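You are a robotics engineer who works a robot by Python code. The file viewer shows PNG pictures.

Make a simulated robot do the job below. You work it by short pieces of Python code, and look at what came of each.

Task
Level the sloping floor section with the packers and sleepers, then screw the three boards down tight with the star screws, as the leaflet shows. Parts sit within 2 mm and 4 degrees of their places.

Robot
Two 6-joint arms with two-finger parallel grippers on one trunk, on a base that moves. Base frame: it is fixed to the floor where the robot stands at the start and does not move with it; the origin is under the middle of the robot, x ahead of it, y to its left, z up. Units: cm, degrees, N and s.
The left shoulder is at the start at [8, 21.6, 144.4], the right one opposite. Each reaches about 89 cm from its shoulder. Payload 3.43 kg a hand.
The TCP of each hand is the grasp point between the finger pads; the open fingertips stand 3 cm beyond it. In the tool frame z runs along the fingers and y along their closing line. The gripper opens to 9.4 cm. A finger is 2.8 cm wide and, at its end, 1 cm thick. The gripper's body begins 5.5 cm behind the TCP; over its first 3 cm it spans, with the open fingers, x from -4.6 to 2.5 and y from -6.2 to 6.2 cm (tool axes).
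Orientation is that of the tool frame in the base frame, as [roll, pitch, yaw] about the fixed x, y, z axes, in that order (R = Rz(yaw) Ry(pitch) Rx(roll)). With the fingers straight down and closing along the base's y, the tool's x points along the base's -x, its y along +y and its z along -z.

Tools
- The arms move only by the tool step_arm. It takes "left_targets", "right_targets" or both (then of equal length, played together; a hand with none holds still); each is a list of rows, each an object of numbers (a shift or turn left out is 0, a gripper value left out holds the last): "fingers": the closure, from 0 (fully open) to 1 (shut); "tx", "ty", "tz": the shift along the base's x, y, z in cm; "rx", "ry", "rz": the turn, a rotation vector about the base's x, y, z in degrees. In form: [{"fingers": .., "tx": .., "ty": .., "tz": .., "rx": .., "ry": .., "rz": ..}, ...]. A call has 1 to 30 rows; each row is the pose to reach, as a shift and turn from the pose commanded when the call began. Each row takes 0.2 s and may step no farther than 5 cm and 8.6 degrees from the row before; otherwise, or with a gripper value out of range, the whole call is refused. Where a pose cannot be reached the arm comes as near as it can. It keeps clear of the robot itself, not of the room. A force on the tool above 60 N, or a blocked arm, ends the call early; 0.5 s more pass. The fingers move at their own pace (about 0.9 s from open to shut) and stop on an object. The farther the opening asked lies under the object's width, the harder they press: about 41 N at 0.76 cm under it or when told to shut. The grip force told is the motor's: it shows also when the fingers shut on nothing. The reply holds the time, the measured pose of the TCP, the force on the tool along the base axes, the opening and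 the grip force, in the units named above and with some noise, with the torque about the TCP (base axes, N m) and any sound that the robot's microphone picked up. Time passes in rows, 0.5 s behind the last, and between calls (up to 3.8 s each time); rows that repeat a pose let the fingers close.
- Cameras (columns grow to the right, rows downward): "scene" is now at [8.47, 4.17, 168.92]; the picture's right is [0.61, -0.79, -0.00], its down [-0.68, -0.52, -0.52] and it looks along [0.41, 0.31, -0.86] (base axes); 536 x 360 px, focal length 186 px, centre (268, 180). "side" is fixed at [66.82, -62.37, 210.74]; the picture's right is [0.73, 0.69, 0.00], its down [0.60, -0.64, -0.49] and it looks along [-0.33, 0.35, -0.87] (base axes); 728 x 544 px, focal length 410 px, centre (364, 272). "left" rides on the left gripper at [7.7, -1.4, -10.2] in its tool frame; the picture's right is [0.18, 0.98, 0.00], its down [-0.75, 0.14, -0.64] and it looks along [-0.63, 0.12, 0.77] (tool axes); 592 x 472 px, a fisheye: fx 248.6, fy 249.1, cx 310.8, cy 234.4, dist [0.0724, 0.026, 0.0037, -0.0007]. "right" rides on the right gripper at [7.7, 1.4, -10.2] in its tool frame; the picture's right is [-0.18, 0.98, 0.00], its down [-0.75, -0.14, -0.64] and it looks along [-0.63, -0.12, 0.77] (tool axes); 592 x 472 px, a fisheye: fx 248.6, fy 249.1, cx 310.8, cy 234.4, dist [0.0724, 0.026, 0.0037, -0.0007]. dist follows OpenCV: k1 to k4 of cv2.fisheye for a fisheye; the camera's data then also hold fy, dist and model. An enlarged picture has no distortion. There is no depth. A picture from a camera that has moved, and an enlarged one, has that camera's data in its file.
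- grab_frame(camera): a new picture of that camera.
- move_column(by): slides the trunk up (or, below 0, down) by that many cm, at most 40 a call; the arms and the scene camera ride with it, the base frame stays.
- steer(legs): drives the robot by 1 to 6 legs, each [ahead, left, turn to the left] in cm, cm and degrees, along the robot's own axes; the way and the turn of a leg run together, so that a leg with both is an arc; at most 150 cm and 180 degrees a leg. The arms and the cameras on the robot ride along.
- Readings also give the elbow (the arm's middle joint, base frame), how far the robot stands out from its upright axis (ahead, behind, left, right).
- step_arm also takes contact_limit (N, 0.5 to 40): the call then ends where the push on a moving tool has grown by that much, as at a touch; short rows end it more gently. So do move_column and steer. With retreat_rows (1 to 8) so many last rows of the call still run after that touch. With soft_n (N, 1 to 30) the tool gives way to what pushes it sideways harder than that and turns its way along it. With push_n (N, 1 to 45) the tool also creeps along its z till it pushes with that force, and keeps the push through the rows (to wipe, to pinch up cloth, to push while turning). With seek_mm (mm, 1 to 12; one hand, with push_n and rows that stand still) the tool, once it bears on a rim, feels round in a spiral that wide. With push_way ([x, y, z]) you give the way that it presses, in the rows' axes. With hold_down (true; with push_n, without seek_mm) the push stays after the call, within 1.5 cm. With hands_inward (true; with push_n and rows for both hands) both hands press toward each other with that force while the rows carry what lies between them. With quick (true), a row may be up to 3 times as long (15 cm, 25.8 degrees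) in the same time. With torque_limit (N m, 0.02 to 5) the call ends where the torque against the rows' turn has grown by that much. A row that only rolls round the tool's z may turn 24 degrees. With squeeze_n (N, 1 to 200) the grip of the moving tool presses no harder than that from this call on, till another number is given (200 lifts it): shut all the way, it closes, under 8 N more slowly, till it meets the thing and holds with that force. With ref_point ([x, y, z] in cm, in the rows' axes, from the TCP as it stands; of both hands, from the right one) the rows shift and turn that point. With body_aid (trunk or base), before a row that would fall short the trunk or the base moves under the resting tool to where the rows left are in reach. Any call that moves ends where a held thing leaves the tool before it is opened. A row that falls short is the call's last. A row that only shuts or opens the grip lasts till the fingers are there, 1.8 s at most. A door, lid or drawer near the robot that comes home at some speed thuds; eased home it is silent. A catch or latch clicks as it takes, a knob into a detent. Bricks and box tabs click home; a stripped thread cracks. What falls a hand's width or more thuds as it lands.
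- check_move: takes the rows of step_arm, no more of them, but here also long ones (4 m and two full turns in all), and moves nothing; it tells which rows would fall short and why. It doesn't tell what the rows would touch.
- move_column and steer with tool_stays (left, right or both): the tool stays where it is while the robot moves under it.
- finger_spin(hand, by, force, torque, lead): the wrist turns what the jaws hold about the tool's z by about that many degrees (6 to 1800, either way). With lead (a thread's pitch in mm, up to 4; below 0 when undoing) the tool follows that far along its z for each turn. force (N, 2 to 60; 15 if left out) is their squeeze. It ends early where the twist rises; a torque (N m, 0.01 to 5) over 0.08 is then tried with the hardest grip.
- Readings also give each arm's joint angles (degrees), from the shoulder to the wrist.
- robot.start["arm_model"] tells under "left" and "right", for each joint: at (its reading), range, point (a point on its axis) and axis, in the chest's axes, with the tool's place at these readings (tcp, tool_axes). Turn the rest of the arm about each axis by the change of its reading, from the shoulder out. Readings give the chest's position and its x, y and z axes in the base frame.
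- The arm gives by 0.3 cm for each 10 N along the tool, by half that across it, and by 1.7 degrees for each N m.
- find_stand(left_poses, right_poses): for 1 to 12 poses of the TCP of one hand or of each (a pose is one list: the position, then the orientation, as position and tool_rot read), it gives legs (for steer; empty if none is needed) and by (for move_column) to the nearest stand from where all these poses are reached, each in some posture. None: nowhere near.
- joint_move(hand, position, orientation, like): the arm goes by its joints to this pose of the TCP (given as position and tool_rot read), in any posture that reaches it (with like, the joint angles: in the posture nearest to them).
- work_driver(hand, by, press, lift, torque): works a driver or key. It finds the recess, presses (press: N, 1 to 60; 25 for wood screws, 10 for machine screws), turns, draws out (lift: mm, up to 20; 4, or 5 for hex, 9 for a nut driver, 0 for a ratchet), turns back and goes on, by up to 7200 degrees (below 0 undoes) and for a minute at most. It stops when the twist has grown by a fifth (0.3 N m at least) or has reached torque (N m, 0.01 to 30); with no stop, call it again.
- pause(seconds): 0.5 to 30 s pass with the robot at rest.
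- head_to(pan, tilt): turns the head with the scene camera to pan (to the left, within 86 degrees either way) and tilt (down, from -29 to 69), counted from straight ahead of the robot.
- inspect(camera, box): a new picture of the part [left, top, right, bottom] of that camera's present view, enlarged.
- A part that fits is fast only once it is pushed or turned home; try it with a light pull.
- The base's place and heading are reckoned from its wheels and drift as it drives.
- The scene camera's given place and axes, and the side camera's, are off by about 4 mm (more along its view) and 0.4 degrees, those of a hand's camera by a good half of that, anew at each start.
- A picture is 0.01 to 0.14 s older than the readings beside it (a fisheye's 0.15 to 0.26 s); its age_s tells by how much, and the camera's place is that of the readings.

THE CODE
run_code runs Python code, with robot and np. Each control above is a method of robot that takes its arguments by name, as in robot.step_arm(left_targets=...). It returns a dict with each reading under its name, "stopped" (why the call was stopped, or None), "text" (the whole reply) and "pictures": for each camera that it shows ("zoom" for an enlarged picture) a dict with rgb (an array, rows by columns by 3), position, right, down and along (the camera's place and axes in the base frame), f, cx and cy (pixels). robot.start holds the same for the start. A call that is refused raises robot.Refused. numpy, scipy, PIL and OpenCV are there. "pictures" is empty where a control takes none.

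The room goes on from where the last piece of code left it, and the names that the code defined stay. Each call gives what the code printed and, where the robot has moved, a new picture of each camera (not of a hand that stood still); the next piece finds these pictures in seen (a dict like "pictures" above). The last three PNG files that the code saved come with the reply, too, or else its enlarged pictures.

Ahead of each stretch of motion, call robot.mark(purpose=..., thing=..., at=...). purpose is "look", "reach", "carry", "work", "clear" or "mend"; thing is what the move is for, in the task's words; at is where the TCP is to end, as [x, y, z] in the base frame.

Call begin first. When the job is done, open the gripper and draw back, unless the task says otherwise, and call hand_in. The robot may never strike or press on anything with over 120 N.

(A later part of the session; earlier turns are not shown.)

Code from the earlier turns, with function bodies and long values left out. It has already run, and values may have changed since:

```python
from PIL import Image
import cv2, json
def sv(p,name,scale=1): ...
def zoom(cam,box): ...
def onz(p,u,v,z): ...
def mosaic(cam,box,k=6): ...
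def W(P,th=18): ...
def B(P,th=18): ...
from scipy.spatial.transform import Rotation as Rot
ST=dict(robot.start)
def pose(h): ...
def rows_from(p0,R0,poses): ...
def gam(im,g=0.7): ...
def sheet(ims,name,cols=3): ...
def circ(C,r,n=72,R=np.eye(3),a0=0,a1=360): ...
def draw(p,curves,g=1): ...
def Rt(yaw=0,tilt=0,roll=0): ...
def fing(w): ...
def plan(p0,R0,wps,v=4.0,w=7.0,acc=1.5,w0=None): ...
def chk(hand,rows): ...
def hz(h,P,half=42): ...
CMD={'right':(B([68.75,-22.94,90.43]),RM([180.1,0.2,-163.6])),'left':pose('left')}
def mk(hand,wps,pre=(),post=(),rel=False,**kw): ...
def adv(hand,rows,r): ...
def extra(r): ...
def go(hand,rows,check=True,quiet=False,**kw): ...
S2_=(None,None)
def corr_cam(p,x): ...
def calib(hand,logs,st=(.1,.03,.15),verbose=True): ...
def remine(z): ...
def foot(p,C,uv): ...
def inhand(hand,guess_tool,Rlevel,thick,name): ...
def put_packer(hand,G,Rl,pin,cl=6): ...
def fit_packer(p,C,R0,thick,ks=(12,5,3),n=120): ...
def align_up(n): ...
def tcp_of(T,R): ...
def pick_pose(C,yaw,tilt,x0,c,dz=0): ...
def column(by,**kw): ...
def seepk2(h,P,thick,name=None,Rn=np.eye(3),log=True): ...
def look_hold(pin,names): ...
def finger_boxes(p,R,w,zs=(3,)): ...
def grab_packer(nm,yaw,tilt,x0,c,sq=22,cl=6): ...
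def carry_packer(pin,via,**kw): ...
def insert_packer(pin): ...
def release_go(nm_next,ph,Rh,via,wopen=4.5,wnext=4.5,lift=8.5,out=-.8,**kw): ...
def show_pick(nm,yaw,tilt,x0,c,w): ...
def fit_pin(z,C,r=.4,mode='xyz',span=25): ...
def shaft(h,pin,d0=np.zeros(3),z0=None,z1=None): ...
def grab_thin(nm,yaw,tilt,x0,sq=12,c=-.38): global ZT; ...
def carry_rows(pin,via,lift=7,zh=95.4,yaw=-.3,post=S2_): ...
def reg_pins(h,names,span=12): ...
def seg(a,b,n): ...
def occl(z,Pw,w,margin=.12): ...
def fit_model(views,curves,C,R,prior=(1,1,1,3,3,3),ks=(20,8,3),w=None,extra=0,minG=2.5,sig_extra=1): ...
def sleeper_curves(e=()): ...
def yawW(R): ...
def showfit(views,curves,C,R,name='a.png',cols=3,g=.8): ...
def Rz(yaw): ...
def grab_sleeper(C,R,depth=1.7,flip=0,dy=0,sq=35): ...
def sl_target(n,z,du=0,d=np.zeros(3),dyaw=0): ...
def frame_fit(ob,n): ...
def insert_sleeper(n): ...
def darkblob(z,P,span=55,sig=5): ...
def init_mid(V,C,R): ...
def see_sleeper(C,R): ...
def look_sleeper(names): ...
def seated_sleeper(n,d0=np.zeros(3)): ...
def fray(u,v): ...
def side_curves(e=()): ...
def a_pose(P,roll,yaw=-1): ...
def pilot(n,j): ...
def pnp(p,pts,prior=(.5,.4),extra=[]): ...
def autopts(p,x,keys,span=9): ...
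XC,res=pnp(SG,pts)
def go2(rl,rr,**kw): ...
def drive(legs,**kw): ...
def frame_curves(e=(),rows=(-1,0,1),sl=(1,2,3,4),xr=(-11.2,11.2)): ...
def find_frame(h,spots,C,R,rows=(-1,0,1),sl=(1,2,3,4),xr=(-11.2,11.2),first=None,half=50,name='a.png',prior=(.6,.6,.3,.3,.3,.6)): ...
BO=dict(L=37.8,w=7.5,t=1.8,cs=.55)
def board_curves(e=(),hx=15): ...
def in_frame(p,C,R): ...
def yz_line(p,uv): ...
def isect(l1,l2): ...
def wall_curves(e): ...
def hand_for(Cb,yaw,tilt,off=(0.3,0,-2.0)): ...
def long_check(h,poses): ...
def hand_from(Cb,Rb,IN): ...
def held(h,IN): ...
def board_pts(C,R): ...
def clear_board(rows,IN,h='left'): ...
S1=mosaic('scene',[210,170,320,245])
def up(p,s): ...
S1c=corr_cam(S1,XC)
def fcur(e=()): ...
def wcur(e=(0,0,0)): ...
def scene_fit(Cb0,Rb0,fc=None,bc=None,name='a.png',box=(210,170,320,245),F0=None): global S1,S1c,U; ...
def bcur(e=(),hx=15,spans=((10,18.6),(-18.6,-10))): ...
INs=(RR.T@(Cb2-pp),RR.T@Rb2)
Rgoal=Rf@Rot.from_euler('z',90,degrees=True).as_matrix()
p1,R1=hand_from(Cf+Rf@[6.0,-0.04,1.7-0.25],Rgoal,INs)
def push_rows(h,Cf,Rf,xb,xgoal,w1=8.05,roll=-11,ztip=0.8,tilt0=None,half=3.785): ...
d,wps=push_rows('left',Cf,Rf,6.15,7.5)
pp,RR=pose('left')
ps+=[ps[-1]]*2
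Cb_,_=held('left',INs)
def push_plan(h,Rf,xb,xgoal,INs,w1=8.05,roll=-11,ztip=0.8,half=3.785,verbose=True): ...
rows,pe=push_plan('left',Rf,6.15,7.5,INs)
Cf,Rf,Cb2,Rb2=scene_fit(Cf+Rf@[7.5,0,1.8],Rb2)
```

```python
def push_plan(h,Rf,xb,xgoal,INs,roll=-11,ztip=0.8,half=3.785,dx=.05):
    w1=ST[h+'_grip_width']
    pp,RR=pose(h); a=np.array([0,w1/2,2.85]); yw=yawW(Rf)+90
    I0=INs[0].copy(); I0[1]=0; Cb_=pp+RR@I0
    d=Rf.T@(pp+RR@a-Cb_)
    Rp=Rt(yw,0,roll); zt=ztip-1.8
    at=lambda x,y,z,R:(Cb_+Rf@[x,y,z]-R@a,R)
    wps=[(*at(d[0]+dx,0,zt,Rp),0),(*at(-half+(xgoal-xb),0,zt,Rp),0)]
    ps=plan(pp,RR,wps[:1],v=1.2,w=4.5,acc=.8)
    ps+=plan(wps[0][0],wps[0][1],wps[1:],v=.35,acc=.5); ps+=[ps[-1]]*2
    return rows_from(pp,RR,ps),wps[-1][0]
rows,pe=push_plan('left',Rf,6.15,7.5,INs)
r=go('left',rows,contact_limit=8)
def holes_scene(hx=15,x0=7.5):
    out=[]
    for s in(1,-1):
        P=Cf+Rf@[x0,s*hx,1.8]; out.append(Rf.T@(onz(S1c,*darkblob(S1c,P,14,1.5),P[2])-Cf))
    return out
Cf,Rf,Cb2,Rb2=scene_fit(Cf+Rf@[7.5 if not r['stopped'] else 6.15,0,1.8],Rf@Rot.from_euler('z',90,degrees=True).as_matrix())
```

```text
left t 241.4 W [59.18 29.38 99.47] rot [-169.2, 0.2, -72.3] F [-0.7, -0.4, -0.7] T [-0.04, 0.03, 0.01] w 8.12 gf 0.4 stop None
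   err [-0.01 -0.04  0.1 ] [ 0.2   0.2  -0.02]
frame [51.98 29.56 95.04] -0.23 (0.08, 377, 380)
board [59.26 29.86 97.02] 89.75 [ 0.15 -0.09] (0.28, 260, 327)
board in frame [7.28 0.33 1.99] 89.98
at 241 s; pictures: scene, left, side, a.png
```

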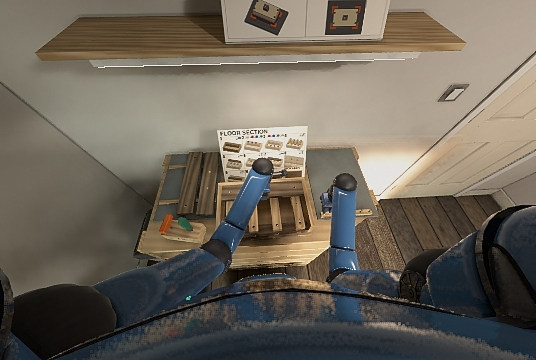

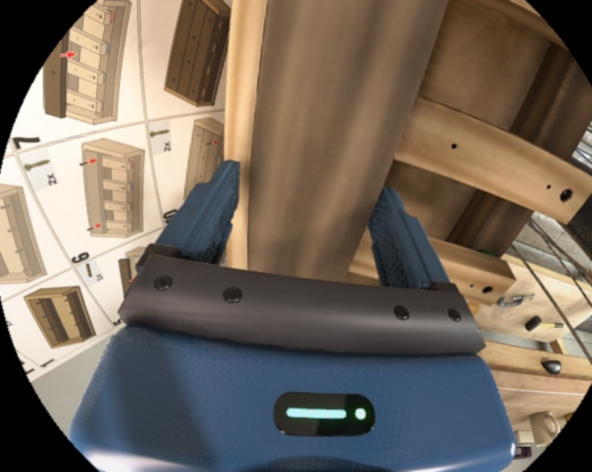

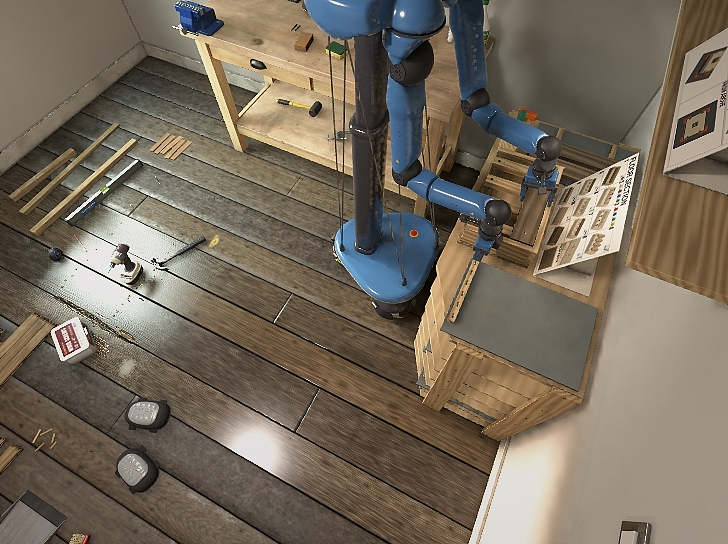

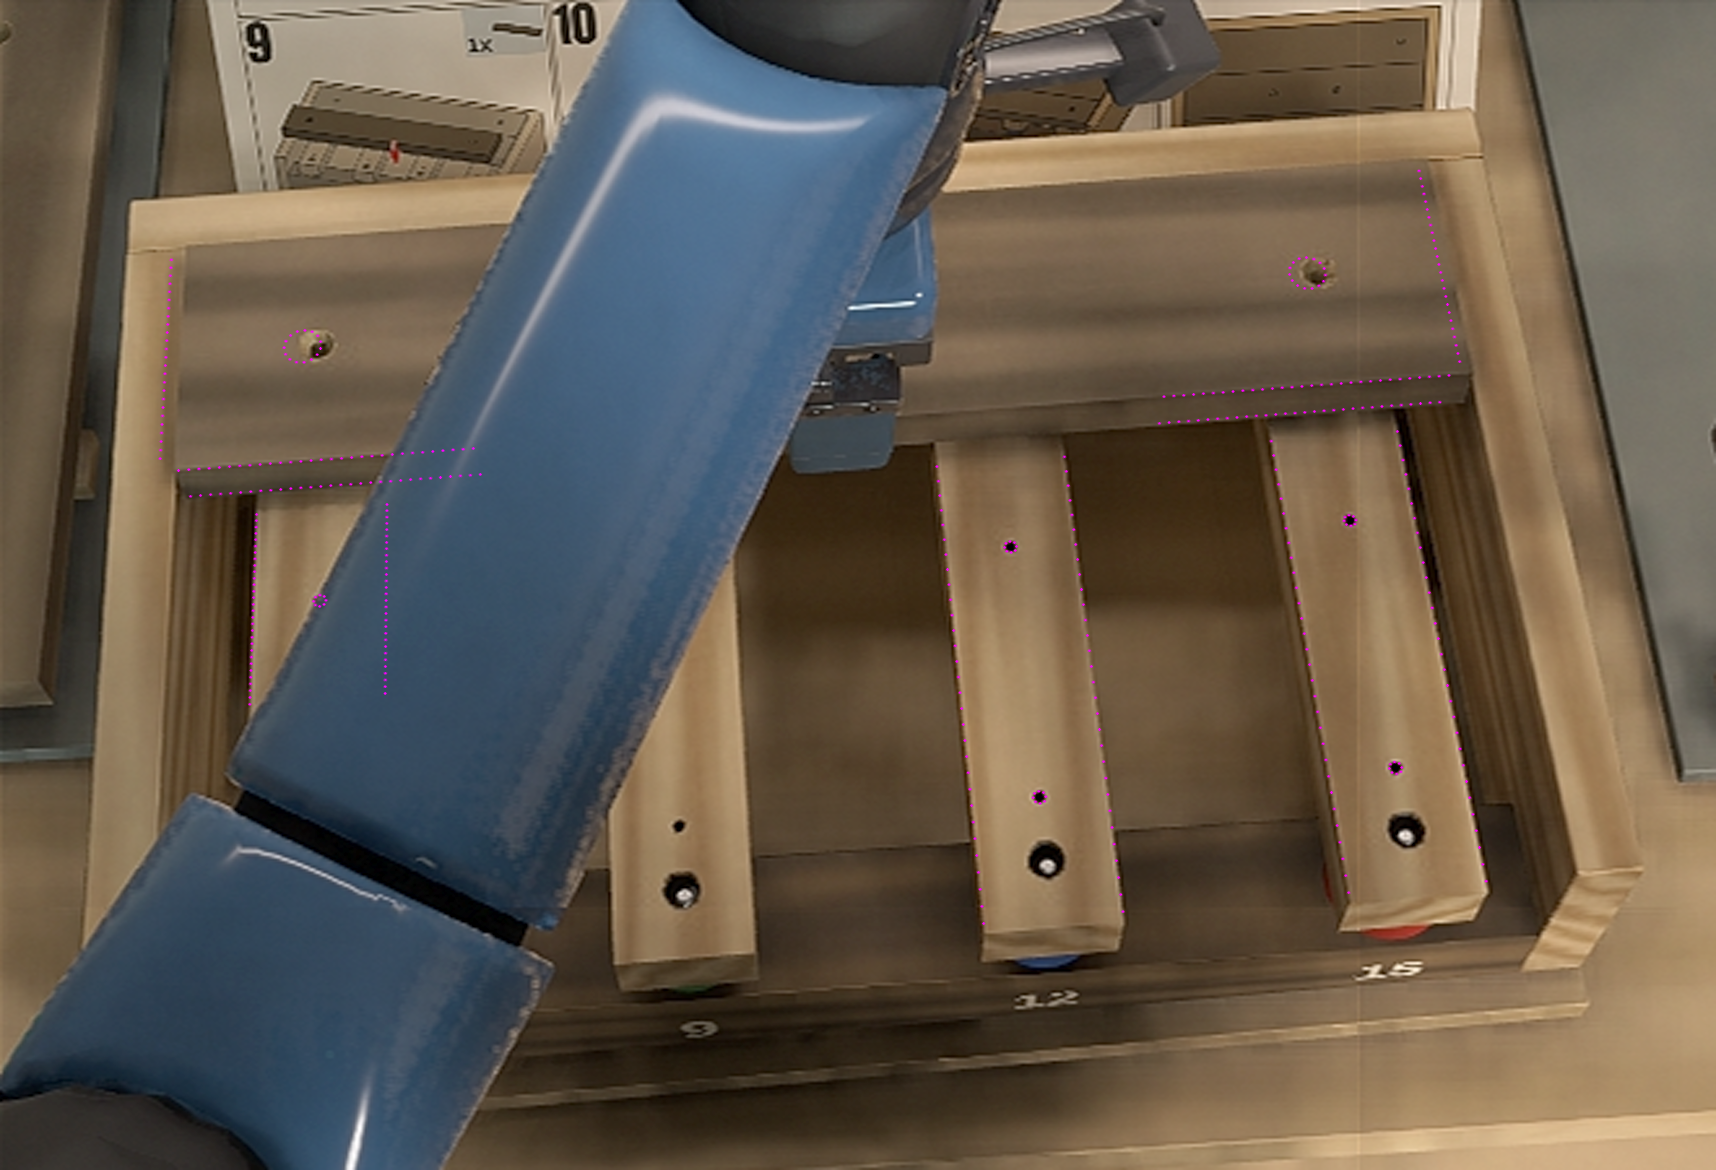

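```python
Z90=Rot.from_euler('z',90,degrees=True).as_matrix()
def lying(x0,hx=15,spans=((14,18.6),(-18.6,-5)),y0=0,name='a.png',crop=None):
    bc=lambda e=():[(seg([a,3.785,0],[b,3.785,0],60),.5) for a,b in spans]+[(seg([a,3.785,-1.8],[b,3.785,-1.8],60),.3) for a,b in spans]+[(seg([s*19,-3.3,0],[s*19,3.5,0],50),1) for s in(-1,1)]+[(circ([s*hx,0,0],.54,30),1) for s in(-1,1)]
    C2,R2,e,q=fit_model([S1c],bc,Cf+Rf@[x0,y0,1.8],Rf@Z90,prior=(.1,.4,.01,.01,.01,.5),ks=(3,3,2))
    print('board in frame',Rf.T@(C2-Cf),round(yawW(R2)-yawW(Rf),2),q,'holes',[Rf.T@(C2+R2@[s*hx,0,0]-Cf) for s in(1,-1)])
    U=up(S1c,2.6); Image.fromarray(draw(U,[P[::2]@R2.T+C2 for P,_ in bc()],.8)[:700]).save(name)
    return C2,R2
Cb2,Rb2=lying(7.4)
VL=[hz('left',Cf+Rf@[x,y,zz],half) for x,y,zz,half in [(11.4,-6,1.5,42),(3,-5,1,50)]]
sheet([gam(v['rgb'],.8) for v in VL],'b.png',3)
```

```text
board in frame [ 7.38 -0.05  1.8 ] 89.96 (0.13, 326, 352) holes [array([ 7.4 , 14.95,  1.8 ]), array([  7.37, -15.05,   1.8 ])]
at 241 s; pictures: a.png, b.png
```

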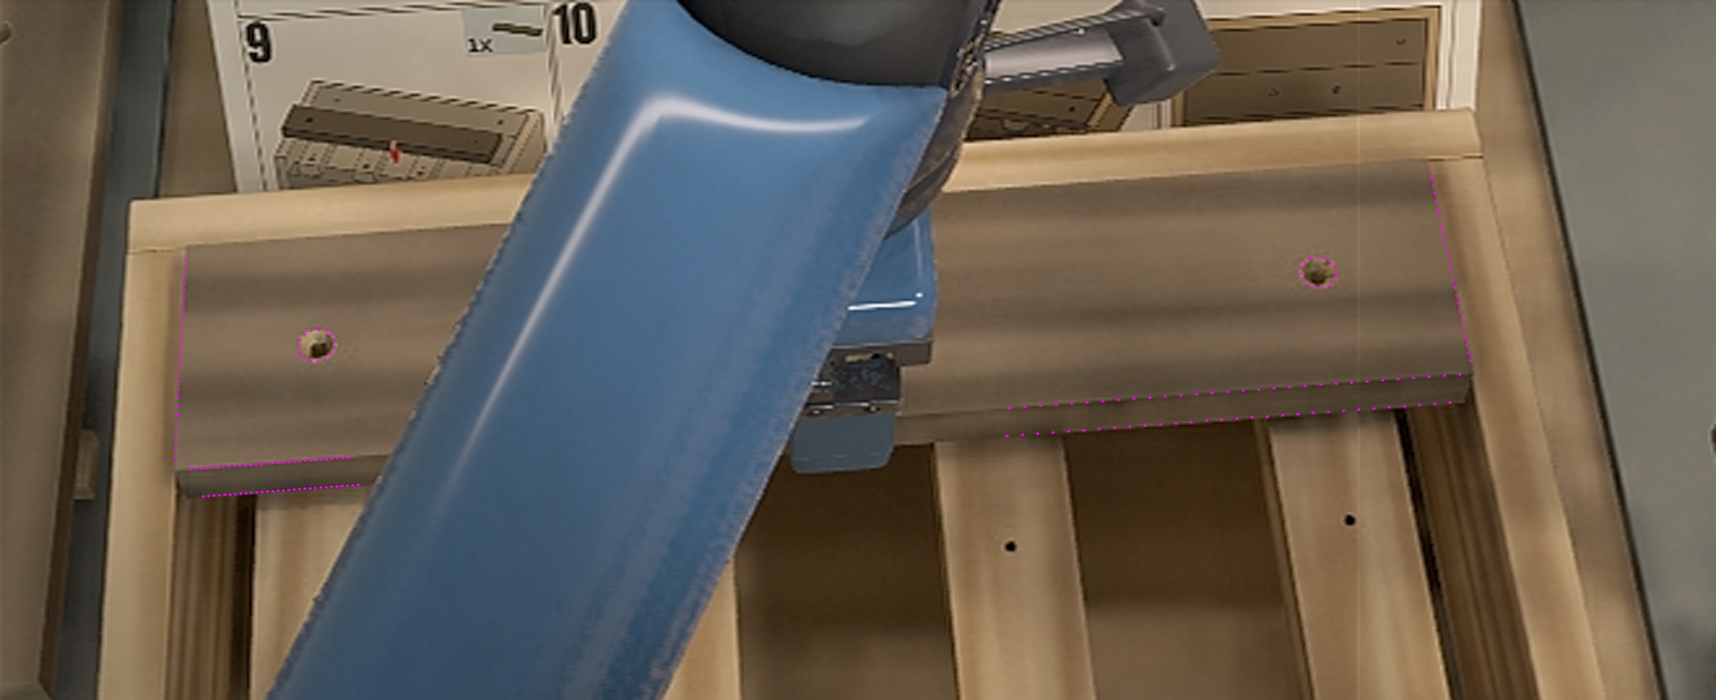

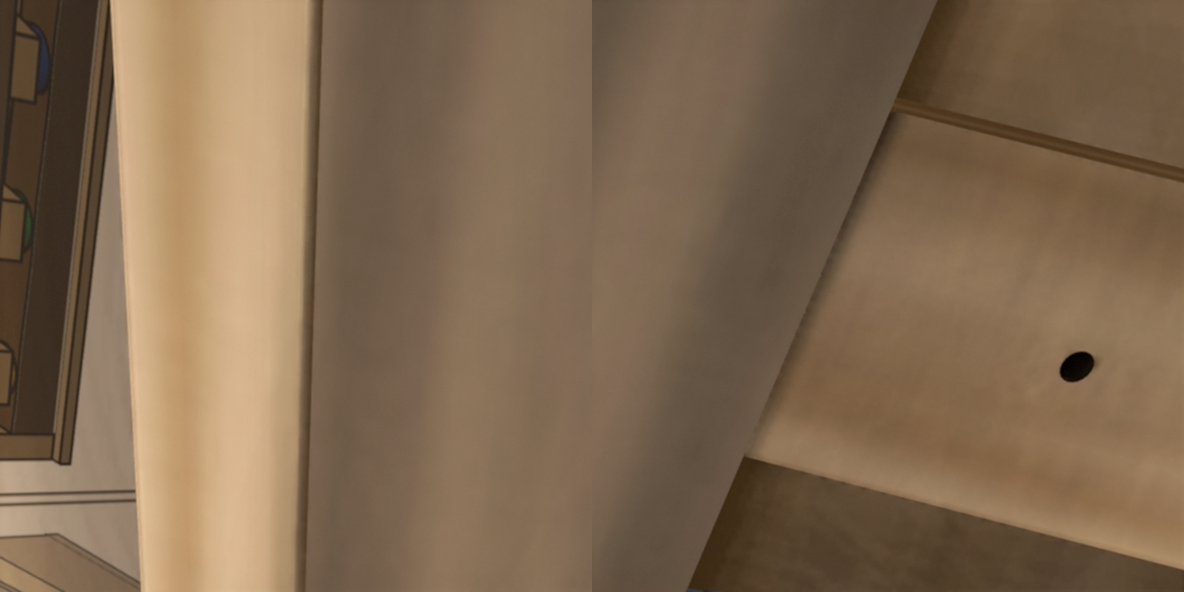

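```python
pp,RR=pose('left')
r=go('left',mk('left',[(pp+Rf@[0.24,0,0],RR)],rel=True,v=.15,post=S2_),contact_limit=6)
def frame_scene(fc=None):
    global S1,S1c,Cf,Rf
    S1=mosaic('scene',[210,170,320,245]); S1c=corr_cam(S1,XC)
    Cf,Rf,e,q=fit_model([S1c],fc or fcur,Cf,Rf,prior=(.6,.6,.02,.02,.02,.6),ks=(5,4,3)); print('frame',W(Cf),round(yawW(Rf),2),q)
def fcur2(e=()):
    cs=[]
    for y,xr,pil in[(5,(-11,-8),(-1,)),(-5,(-11,3),(0,-1)),(-15,(-11,3),(0,-1))]:
        cs+=[(seg([xr[0],y+s*1.9,0],[xr[1],y+s*1.9,0],40),.5) for s in(-1,1)]+[(circ([7.6*j,y,0],.175,16),1) for j in pil]
    return cs
frame_scene(fcur2); Cb2,Rb2=lying(7.6,y0=-.05)
```

```text
left t 242.6 W [59.44 29.44 99.56] rot [-169.2, 0.2, -72.3] F [-1.0, -0.3, 0.4] T [-0.01, 0.05, 0.0] w 8.12 gf 0.1 stop None
   err [0.01 0.02 0.19] [ 0.2   0.2  -0.02]
frame [51.99 29.56 95.04] -0.26 (0.09, 320, 320)
board in frame [ 7.69 -0.03  1.8 ] 89.97 (0.12, 327, 349) holes [array([ 7.7 , 14.97,  1.8 ]), array([  7.68, -15.03,   1.8 ])]
at 243 s; pictures: scene, side, a.png
```

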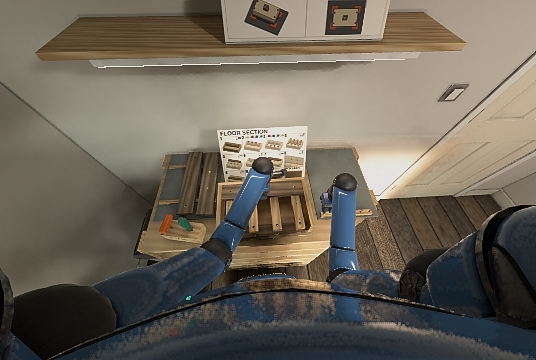

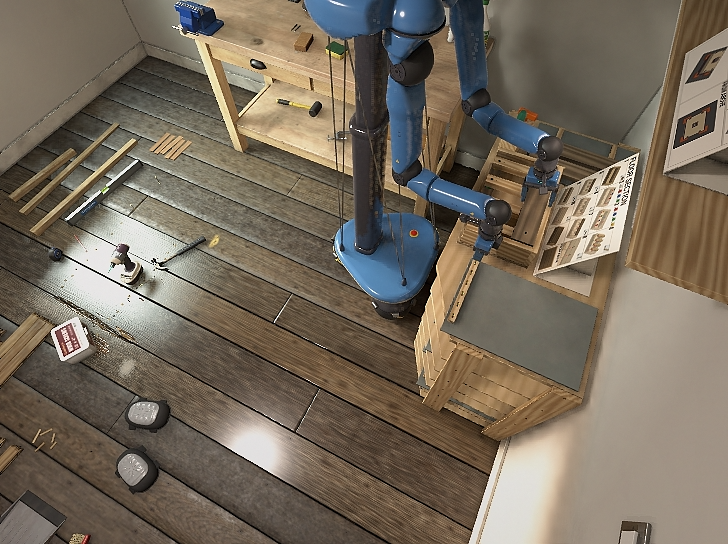

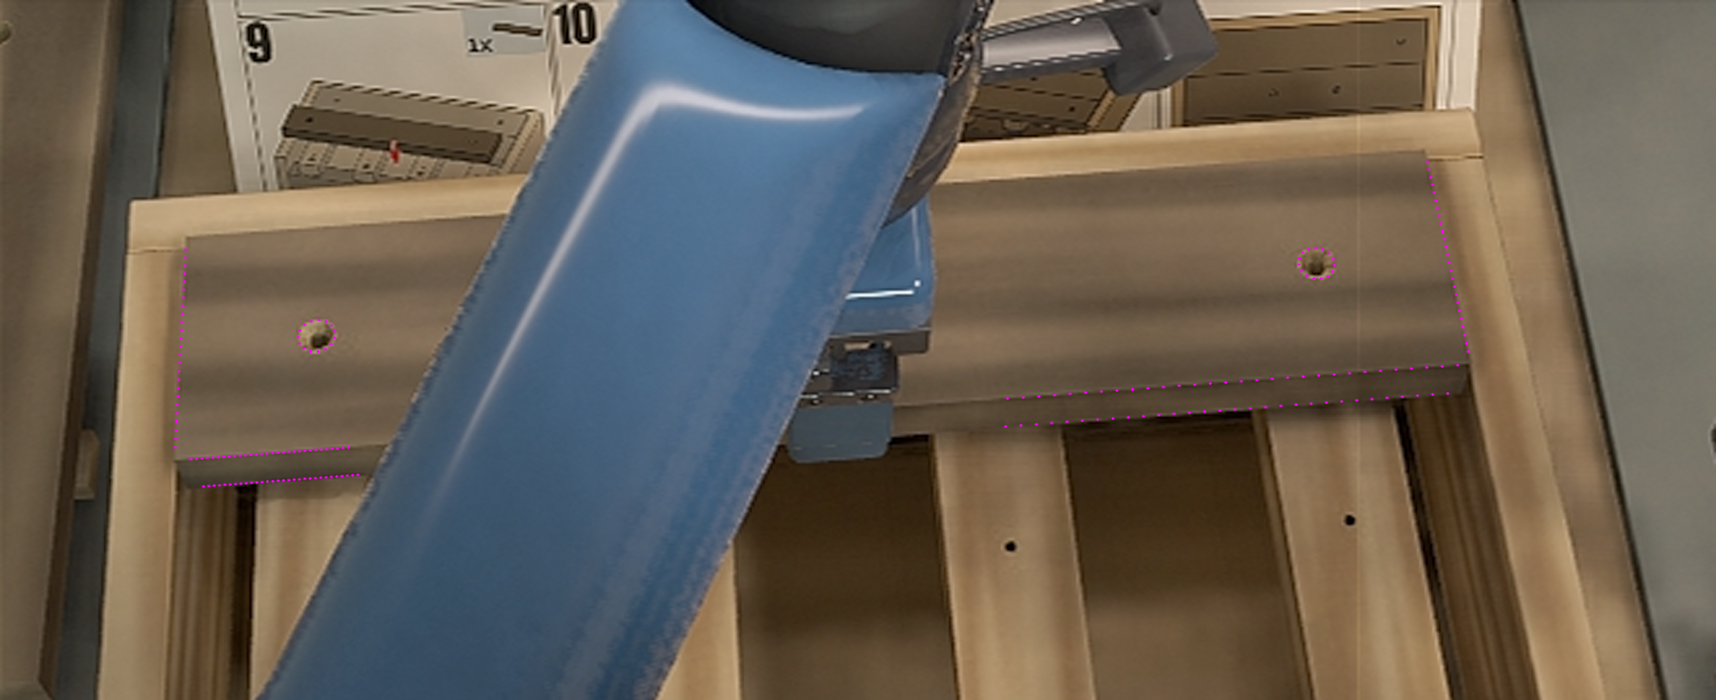

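```python
VL=[hz('left',Cf+Rf@[x,y,zz],half) for x,y,zz,half in [(11.4,-6,1.5,42),(2,-5,1,50),(-7,-5,0,45),(-4,5,0,45),(7.6,-13,1.8,42),(2,-13,1,50)]]
fc=lambda e=():frame_curves(e,(-1,0),(2,3,4),(-11.2,2.5))
C,R,e,q=fit_model([VL[i] for i in(1,2,3,5)],fc,Cf+Rf@[.2,0.05,0],Rf,prior=(.6,.6,.3,.3,.3,.6),w=8.12,ks=(10,5,3)); print('frame by left',W(C),yawW(R),np.degrees(W(R[:,2])[:2]),q); CL,RL=C,R
bc=lambda e=():[(seg([-15,s*3.785,0],[-3,s*3.785,0],100),1) for s in(-1,1)]+[(circ([-15,0,0],.54,30),1)]
C2,R2,e,q=fit_model([VL[i] for i in(0,1,4,5)],bc,CL+RL@[7.65,0,1.8],RL@Z90,prior=(.1,.3,.1,.05,.05,.3),w=8.12,ks=(8,5,3)); print(RL.T@(C2-CL),yawW(R2)-yawW(RL),q)
sheet([draw(z,[P[::3]@RL.T+CL for P,_ in fc()]+[P[::3]@R2.T+C2 for P,_ in bc()],.8) for z in VL],'b.png',3)
```

```text
frame by left [52.15 29.54 95.16] -0.34389739789680707 [ 0.16 -0.18] (0.12, 333, 342)
[7.64 0.   1.83] 89.9816476751831 (0.13, 133, 133)
at 243 s; pictures: b.png
```

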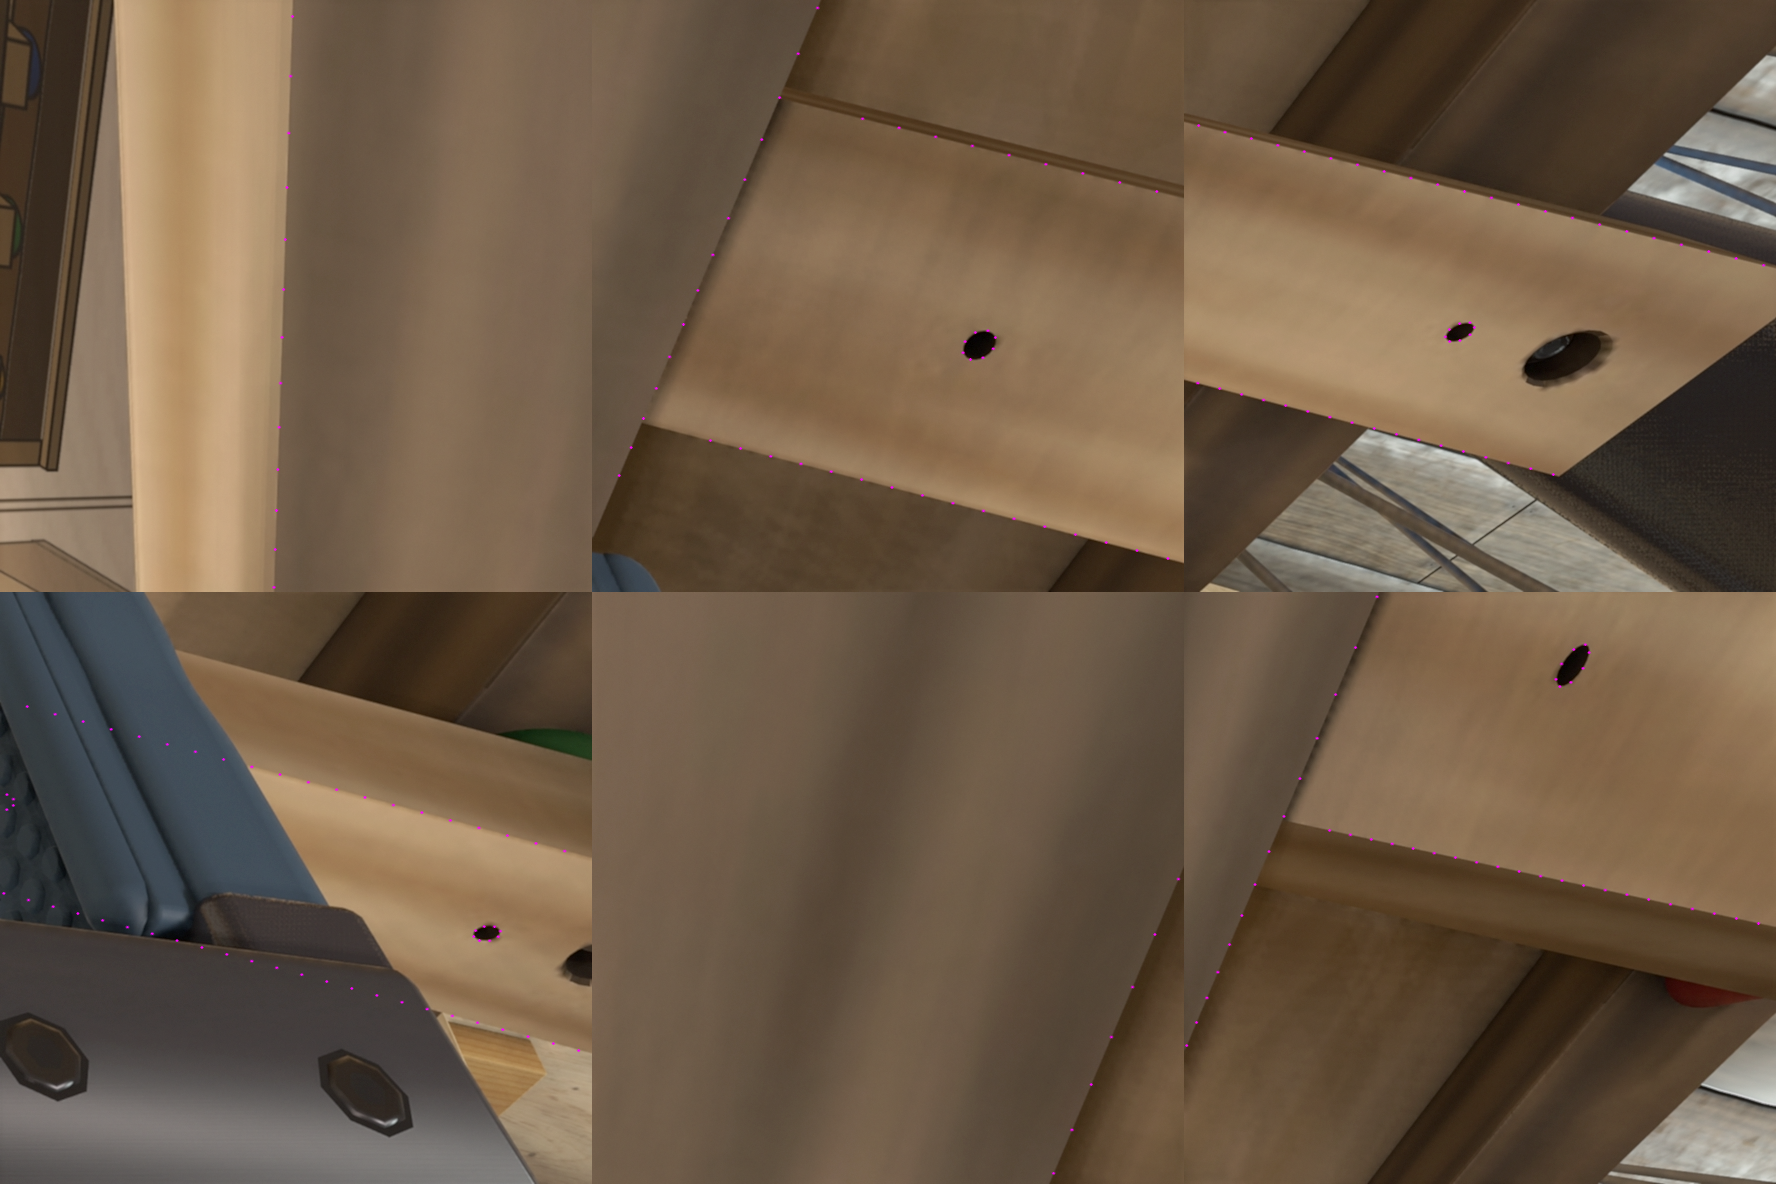

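```python
pp,RR=pose('left'); w=ST['left_grip_width']
z=hz('left',pp+RR@[0,w/2,-.5],70); z2=hz('left',pp+RR@[0,-w/2,-.5],70)
cv_=lambda s:[np.array([[x,s*w/2,zz] for x in np.linspace(-1.4,1.4,12)])@RR.T+pp for zz in(3,2,1,0,-1,-2,-3,-4)]
Zs=zoom('scene',[150,200,215,250])
Zr=hz('right',B([48.2,1.05,89.8]),42)
Zd=zoom('side',[490,95,560,165])
sheet([draw(z,cv_(1),.7),draw(z2,cv_(-1),.7),gam(Zs['rgb'],.8),gam(Zr['rgb'],.9),gam(Zd['rgb'],.8)],'b.png',3)
```

```text
at 243 s; pictures: none, as the robot has not moved
```

```python
def sheet(ims,name,cols=3):
    h=max(i.shape[0] for i in ims);w=max(i.shape[1] for i in ims)
    rows=(len(ims)+cols-1)//cols
    out=np.zeros((rows*h,min(cols,len(ims))*w,3),np.uint8)
    for k,i in enumerate(ims): out[(k//cols)*h:(k//cols)*h+i.shape[0],(k%cols)*w:(k%cols)*w+i.shape[1]]=i
    if max(out.shape[:2])>1900: s=1900/max(out.shape[:2]); out=cv2.resize(out,None,fx=s,fy=s,interpolation=cv2.INTER_AREA)
    Image.fromarray(out).save(name)
sheet([draw(z,cv_(1),.7),draw(z2,cv_(-1),.7),gam(Zs['rgb'],.8),gam(Zr['rgb'],.9),gam(Zd['rgb'],.8)],'b.png',3)
```

```text
at 243 s; pictures: b.png
```

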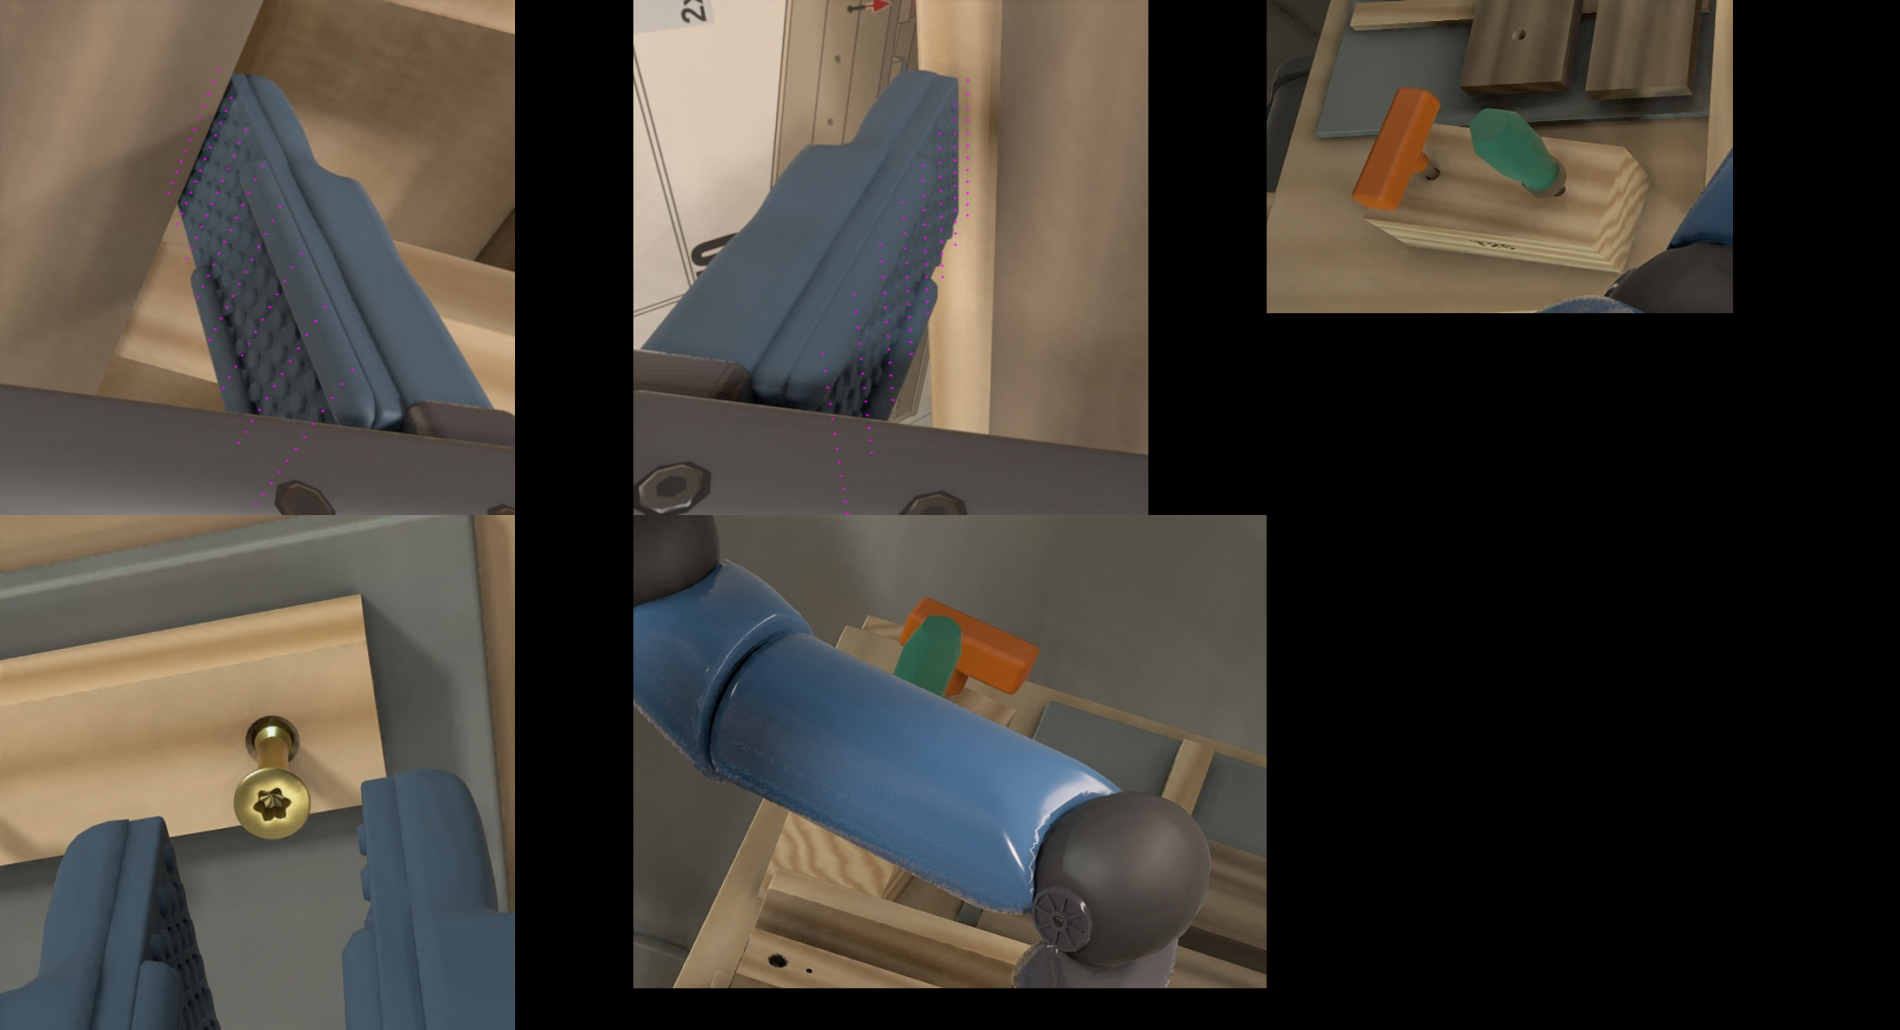

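```python
SC={}
def fit_head(z,P,r=.475,rz=True,ks=(14,6,3)):
    cv=lambda e=():[(circ([0,0,0],r+(e[0] if len(e) else 0),60),1)]
    C,R,e,q=fit_model([z],cv,P,Rz(0),prior=(1,1,1e-3 if rz else 1,1e-3,1e-3,1e-3),ks=ks,extra=1 if rz else 0,sig_extra=.3)
    return C,(r+e[0] if rz else r),q
s=592/515
P=onz(Zr,272*s,(803-515)*s,90.3); print(W(P))
for zz in(90.1,90.3,90.5):
    C,r_,q=fit_head(Zr,onz(Zr,272*s,(803-515)*s,zz)); print(W(C),r_,q)
print('hole',W(onz(Zr,272.5*s,(739-515)*s,88.5)), np.linalg.norm(onz(Zr,246*s,(739-515)*s,88.5)-onz(Zr,299*s,(739-515)*s,88.5)))
Z2=hz('right',B([48.0,-6,89.5]),60); Z3=hz('right',B([47.8,-16,89.5]),42)
sheet([gam(Z2['rgb'],.9),gam(Z3['rgb'],.9),draw(Zr,[circ(C,r_,30)])],'b.png',3)
```

```text
[48.23  1.21 90.3 ]
[48.34  1.18 90.1 ] 0.48393857177591604 (0.18, 45, 54)
[48.25  1.2  90.3 ] 0.4780640312665155 (0.18, 45, 54)
[48.15  1.23 90.5 ] 0.4721893997625765 (0.18, 45, 54)
hole [48.2  1.2 88.5] 0.705947546032781
at 243 s; pictures: b.png
```

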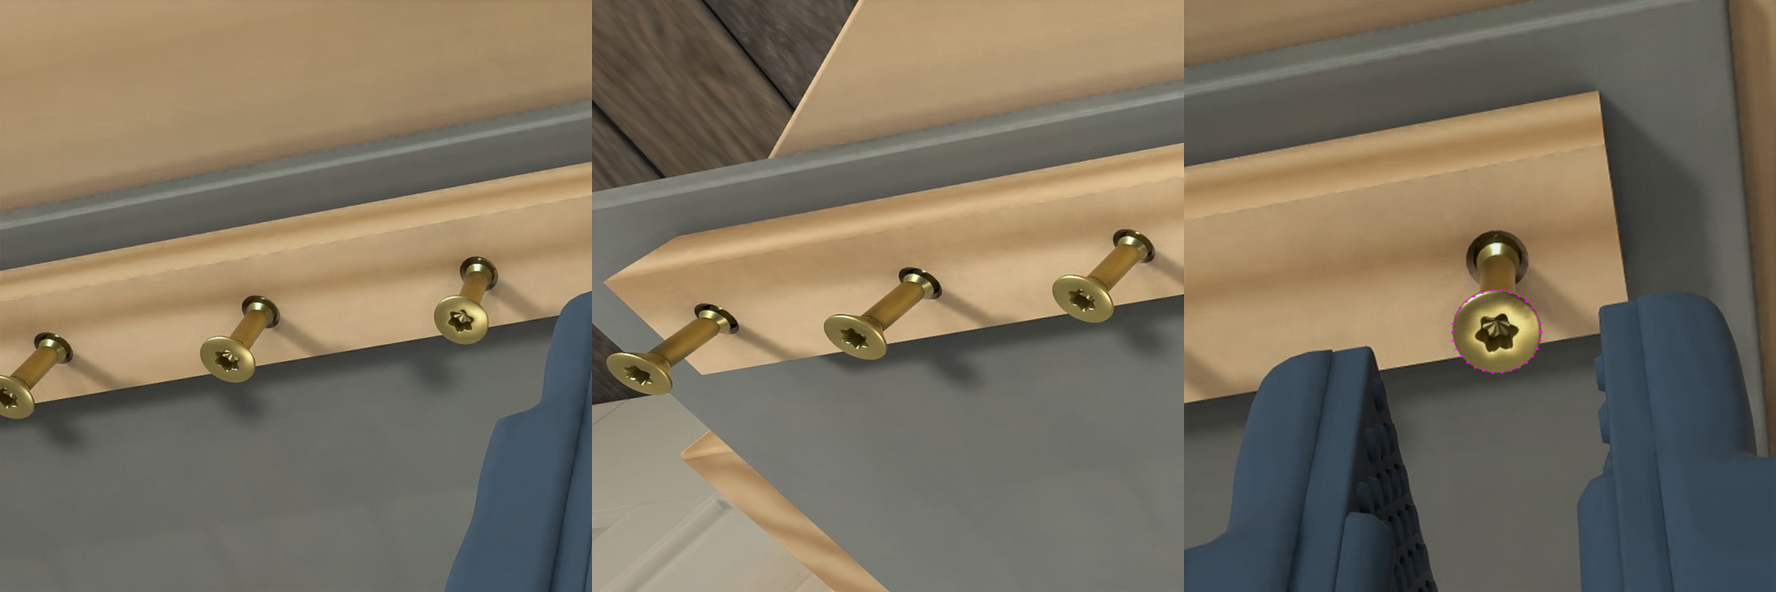

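```python
CMD['left']=pose('left')
pp,RR=CMD['left']
hovD=(B([45.6,70.1,104.0]),Rt(-10,6))
wps=[(pp+Rf@[-.45,0,0.15],RR,.3),(pp+Rf@[-.8,0.5,3.6],Rt(85,0,-6),2),(B([56,50,103.8]),Rt(45,4),8,4.6),(B([53,68,104]),Rt(5,6),5,4.6),(*hovD,0,4.6)]
rows=mk('left',wps,post=S2_,v=4,w=7,acc=1.2); print(len(rows),chk('left',rows))
def path(h,rows):
    p0,R0=CMD[h]
    return [(p0+[w_['tx'],w_['ty'],w_['tz']],Rot.from_rotvec([w_['rx'],w_['ry'],w_['rz']],degrees=True).as_matrix()@R0) for w_ in rows]
for p,R in path('left',rows): print(W(p),round(yawW(-R),0),round(float(np.hypot(*(W(p)[:2]-[44.1,60.9]))),1))
```

```text
21 every row is in reach
[ 58.95  29.5  100.07] 89.0 34.7
[ 58.78  29.77 101.79] 87.0 34.4
[ 58.45  31.45 103.2 ] 82.0 32.8
[ 58.02  34.74 103.31] 75.0 29.6
[ 57.58  38.03 103.42] 69.0 26.5
[ 57.15  41.32 103.52] 62.0 23.5
[ 56.71  44.61 103.63] 56.0 20.6
[ 56.26  47.84 103.72] 49.0 17.8
[ 55.79  51.   103.79] 43.0 15.3
[ 55.31  54.08 103.84] 36.0 13.1
[ 54.82  57.09 103.88] 29.0 11.4
[ 54.32  60.07 103.91] 23.0 10.3
[ 53.82  63.05 103.95] 16.0 10.0
[ 53.12  65.88 103.98] 9.0 10.3
[ 51.46  68.   103.99] 3.0 10.2
[ 49.13  69.1  104.  ] -3.0 9.6
[ 47.17  69.65 104.  ] -7.0 9.3
[ 45.99  69.99 104.  ] -9.0 9.3
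[ 45.6  70.1 104. ] -10.0 9.3
[ 45.6  70.1 104. ] -10.0 9.3
[ 45.6  70.1 104. ] -10.0 9.3
at 243 s; pictures: scene, side
```

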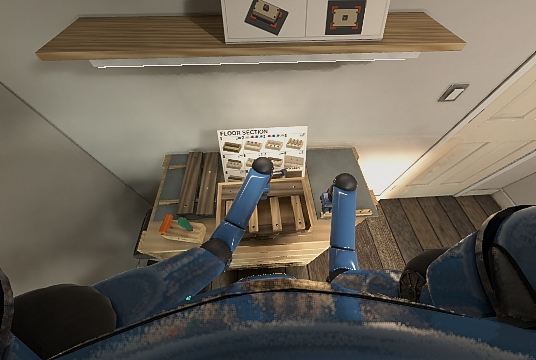

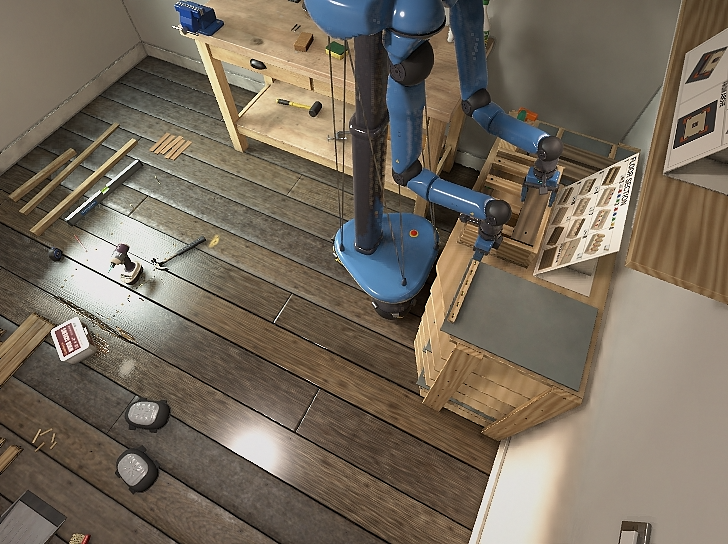

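```python
robot.mark(purpose='reach',thing='T-handle star driver',at=B([46.1,69.9,97.3]).tolist())
r=go('left',rows); print(W(ST['left_elbow']),ST['left_joint angles'],W(ST['chest position']))
VD=[hz('left',B([46.1,69.9,97.5]),75),hz('left',B([46.1,69.9,93.2]),42),hz('left',B([44.1,60.9,96]),60)]
sheet([gam(v['rgb'],.8) for v in VD],'b.png',3)
```

```text
left t 247.4 W [ 45.67  69.93 103.98] rot [-179.6, 6.0, -172.1] F [-0.1, 0.0, -1.0] T [-0.01, -0.02, 0.0] w 4.59 gf 0.0 stop None
   err [ 0.07 -0.17 -0.02] [-0.39  0.07 -0.14]
[ 17.9   55.61 112.35] [30.7, 0.7, 0.0, 117.9, 4.6, -114.1, -38.8] [  6.41  31.73 148.55]
at 247 s; pictures: scene, left, side, b.png
```

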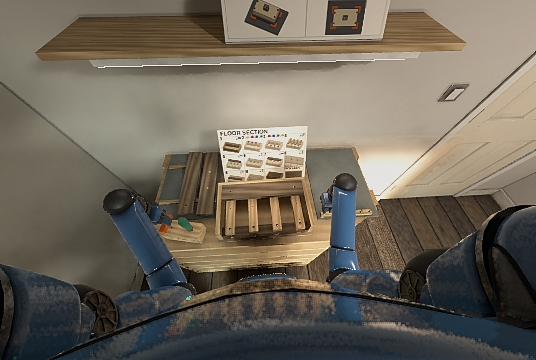

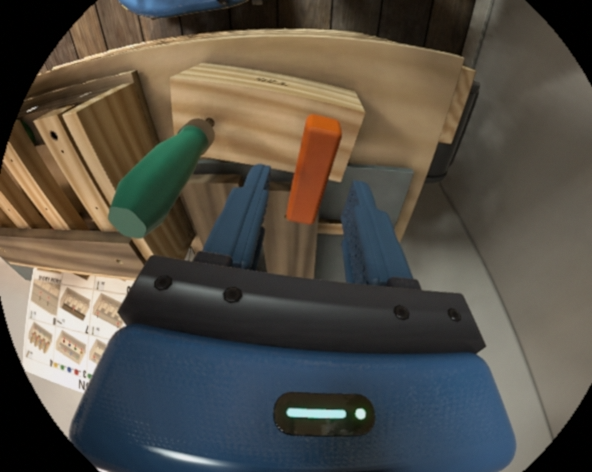

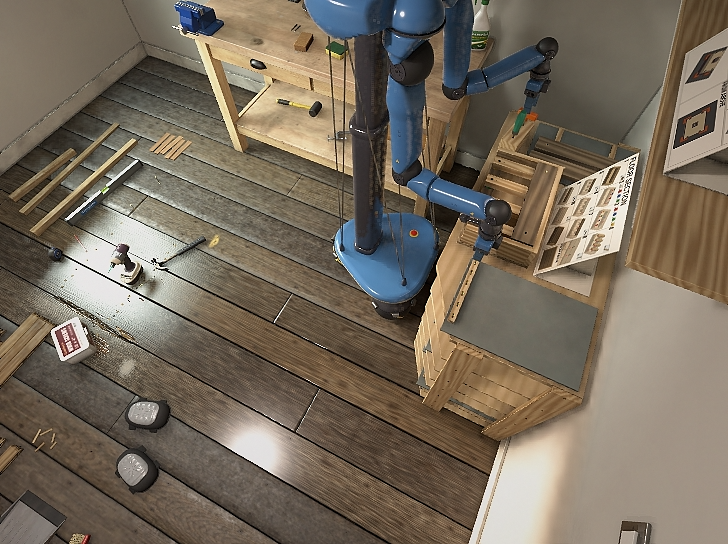

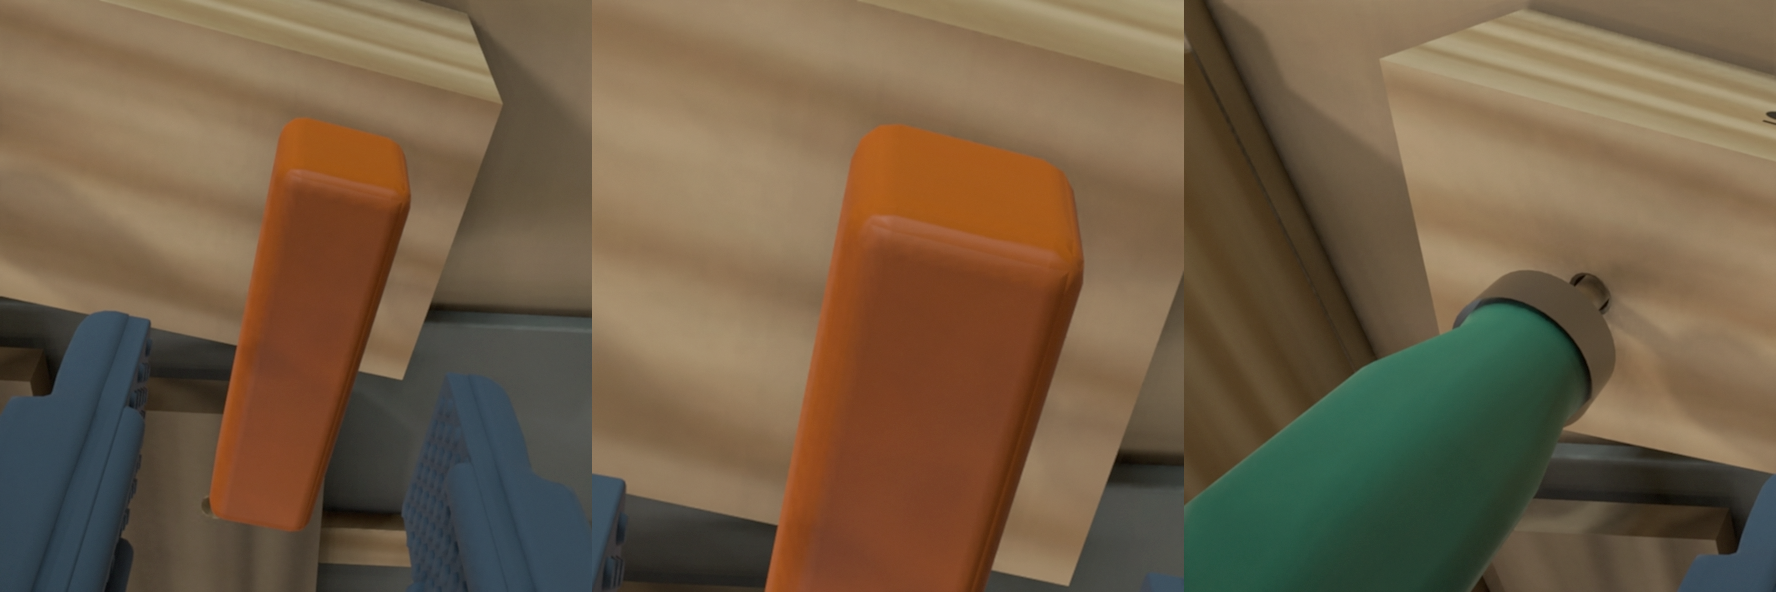

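```python
SC['s1']=B([48.22,1.21,90.35])
Rg=Rt(-1.6); p=SC['s1']+[0,0,1.8]
robot.mark(purpose='reach',thing='star screw',at=p.tolist())
pp,RR=pose('right')
r=go('right',mk('right',[(np.r_[p[:2],pp[2]-2],Rg,1),(p,Rg)],rel=True,v=1.5),contact_limit=6)
if not r['stopped']:
    r=go('right',[dict(fingers=1.0),dict(),dict()],squeeze_n=15)
pp,RR=pose('right')
Zs=hz('right',pp+RR@[0,0,2.5],42); sv(Zs,'a.png',1.5)
```

```text
right t 249.6 W [48.2   1.15 92.15] rot [-180.0, 0.1, -163.7] F [0.2, -0.8, -0.1] T [0.01, 0.02, 0.02] w 1.79 gf 0.1 stop None
   err [0.04 0.13 0.19] [-0.  -0.1 -0.2]
right t 251.2 W [48.25  1.16 92.11] rot [179.9, 0.0, -163.5] F [0.3, 0.2, -0.4] T [0.01, -0.04, 0.01] w 0.81 gf 24.4 stop None
   err [0.08 0.14 0.15] [ 0.1 -0.   0. ]
at 251 s; pictures: scene, right, side, a.png
```

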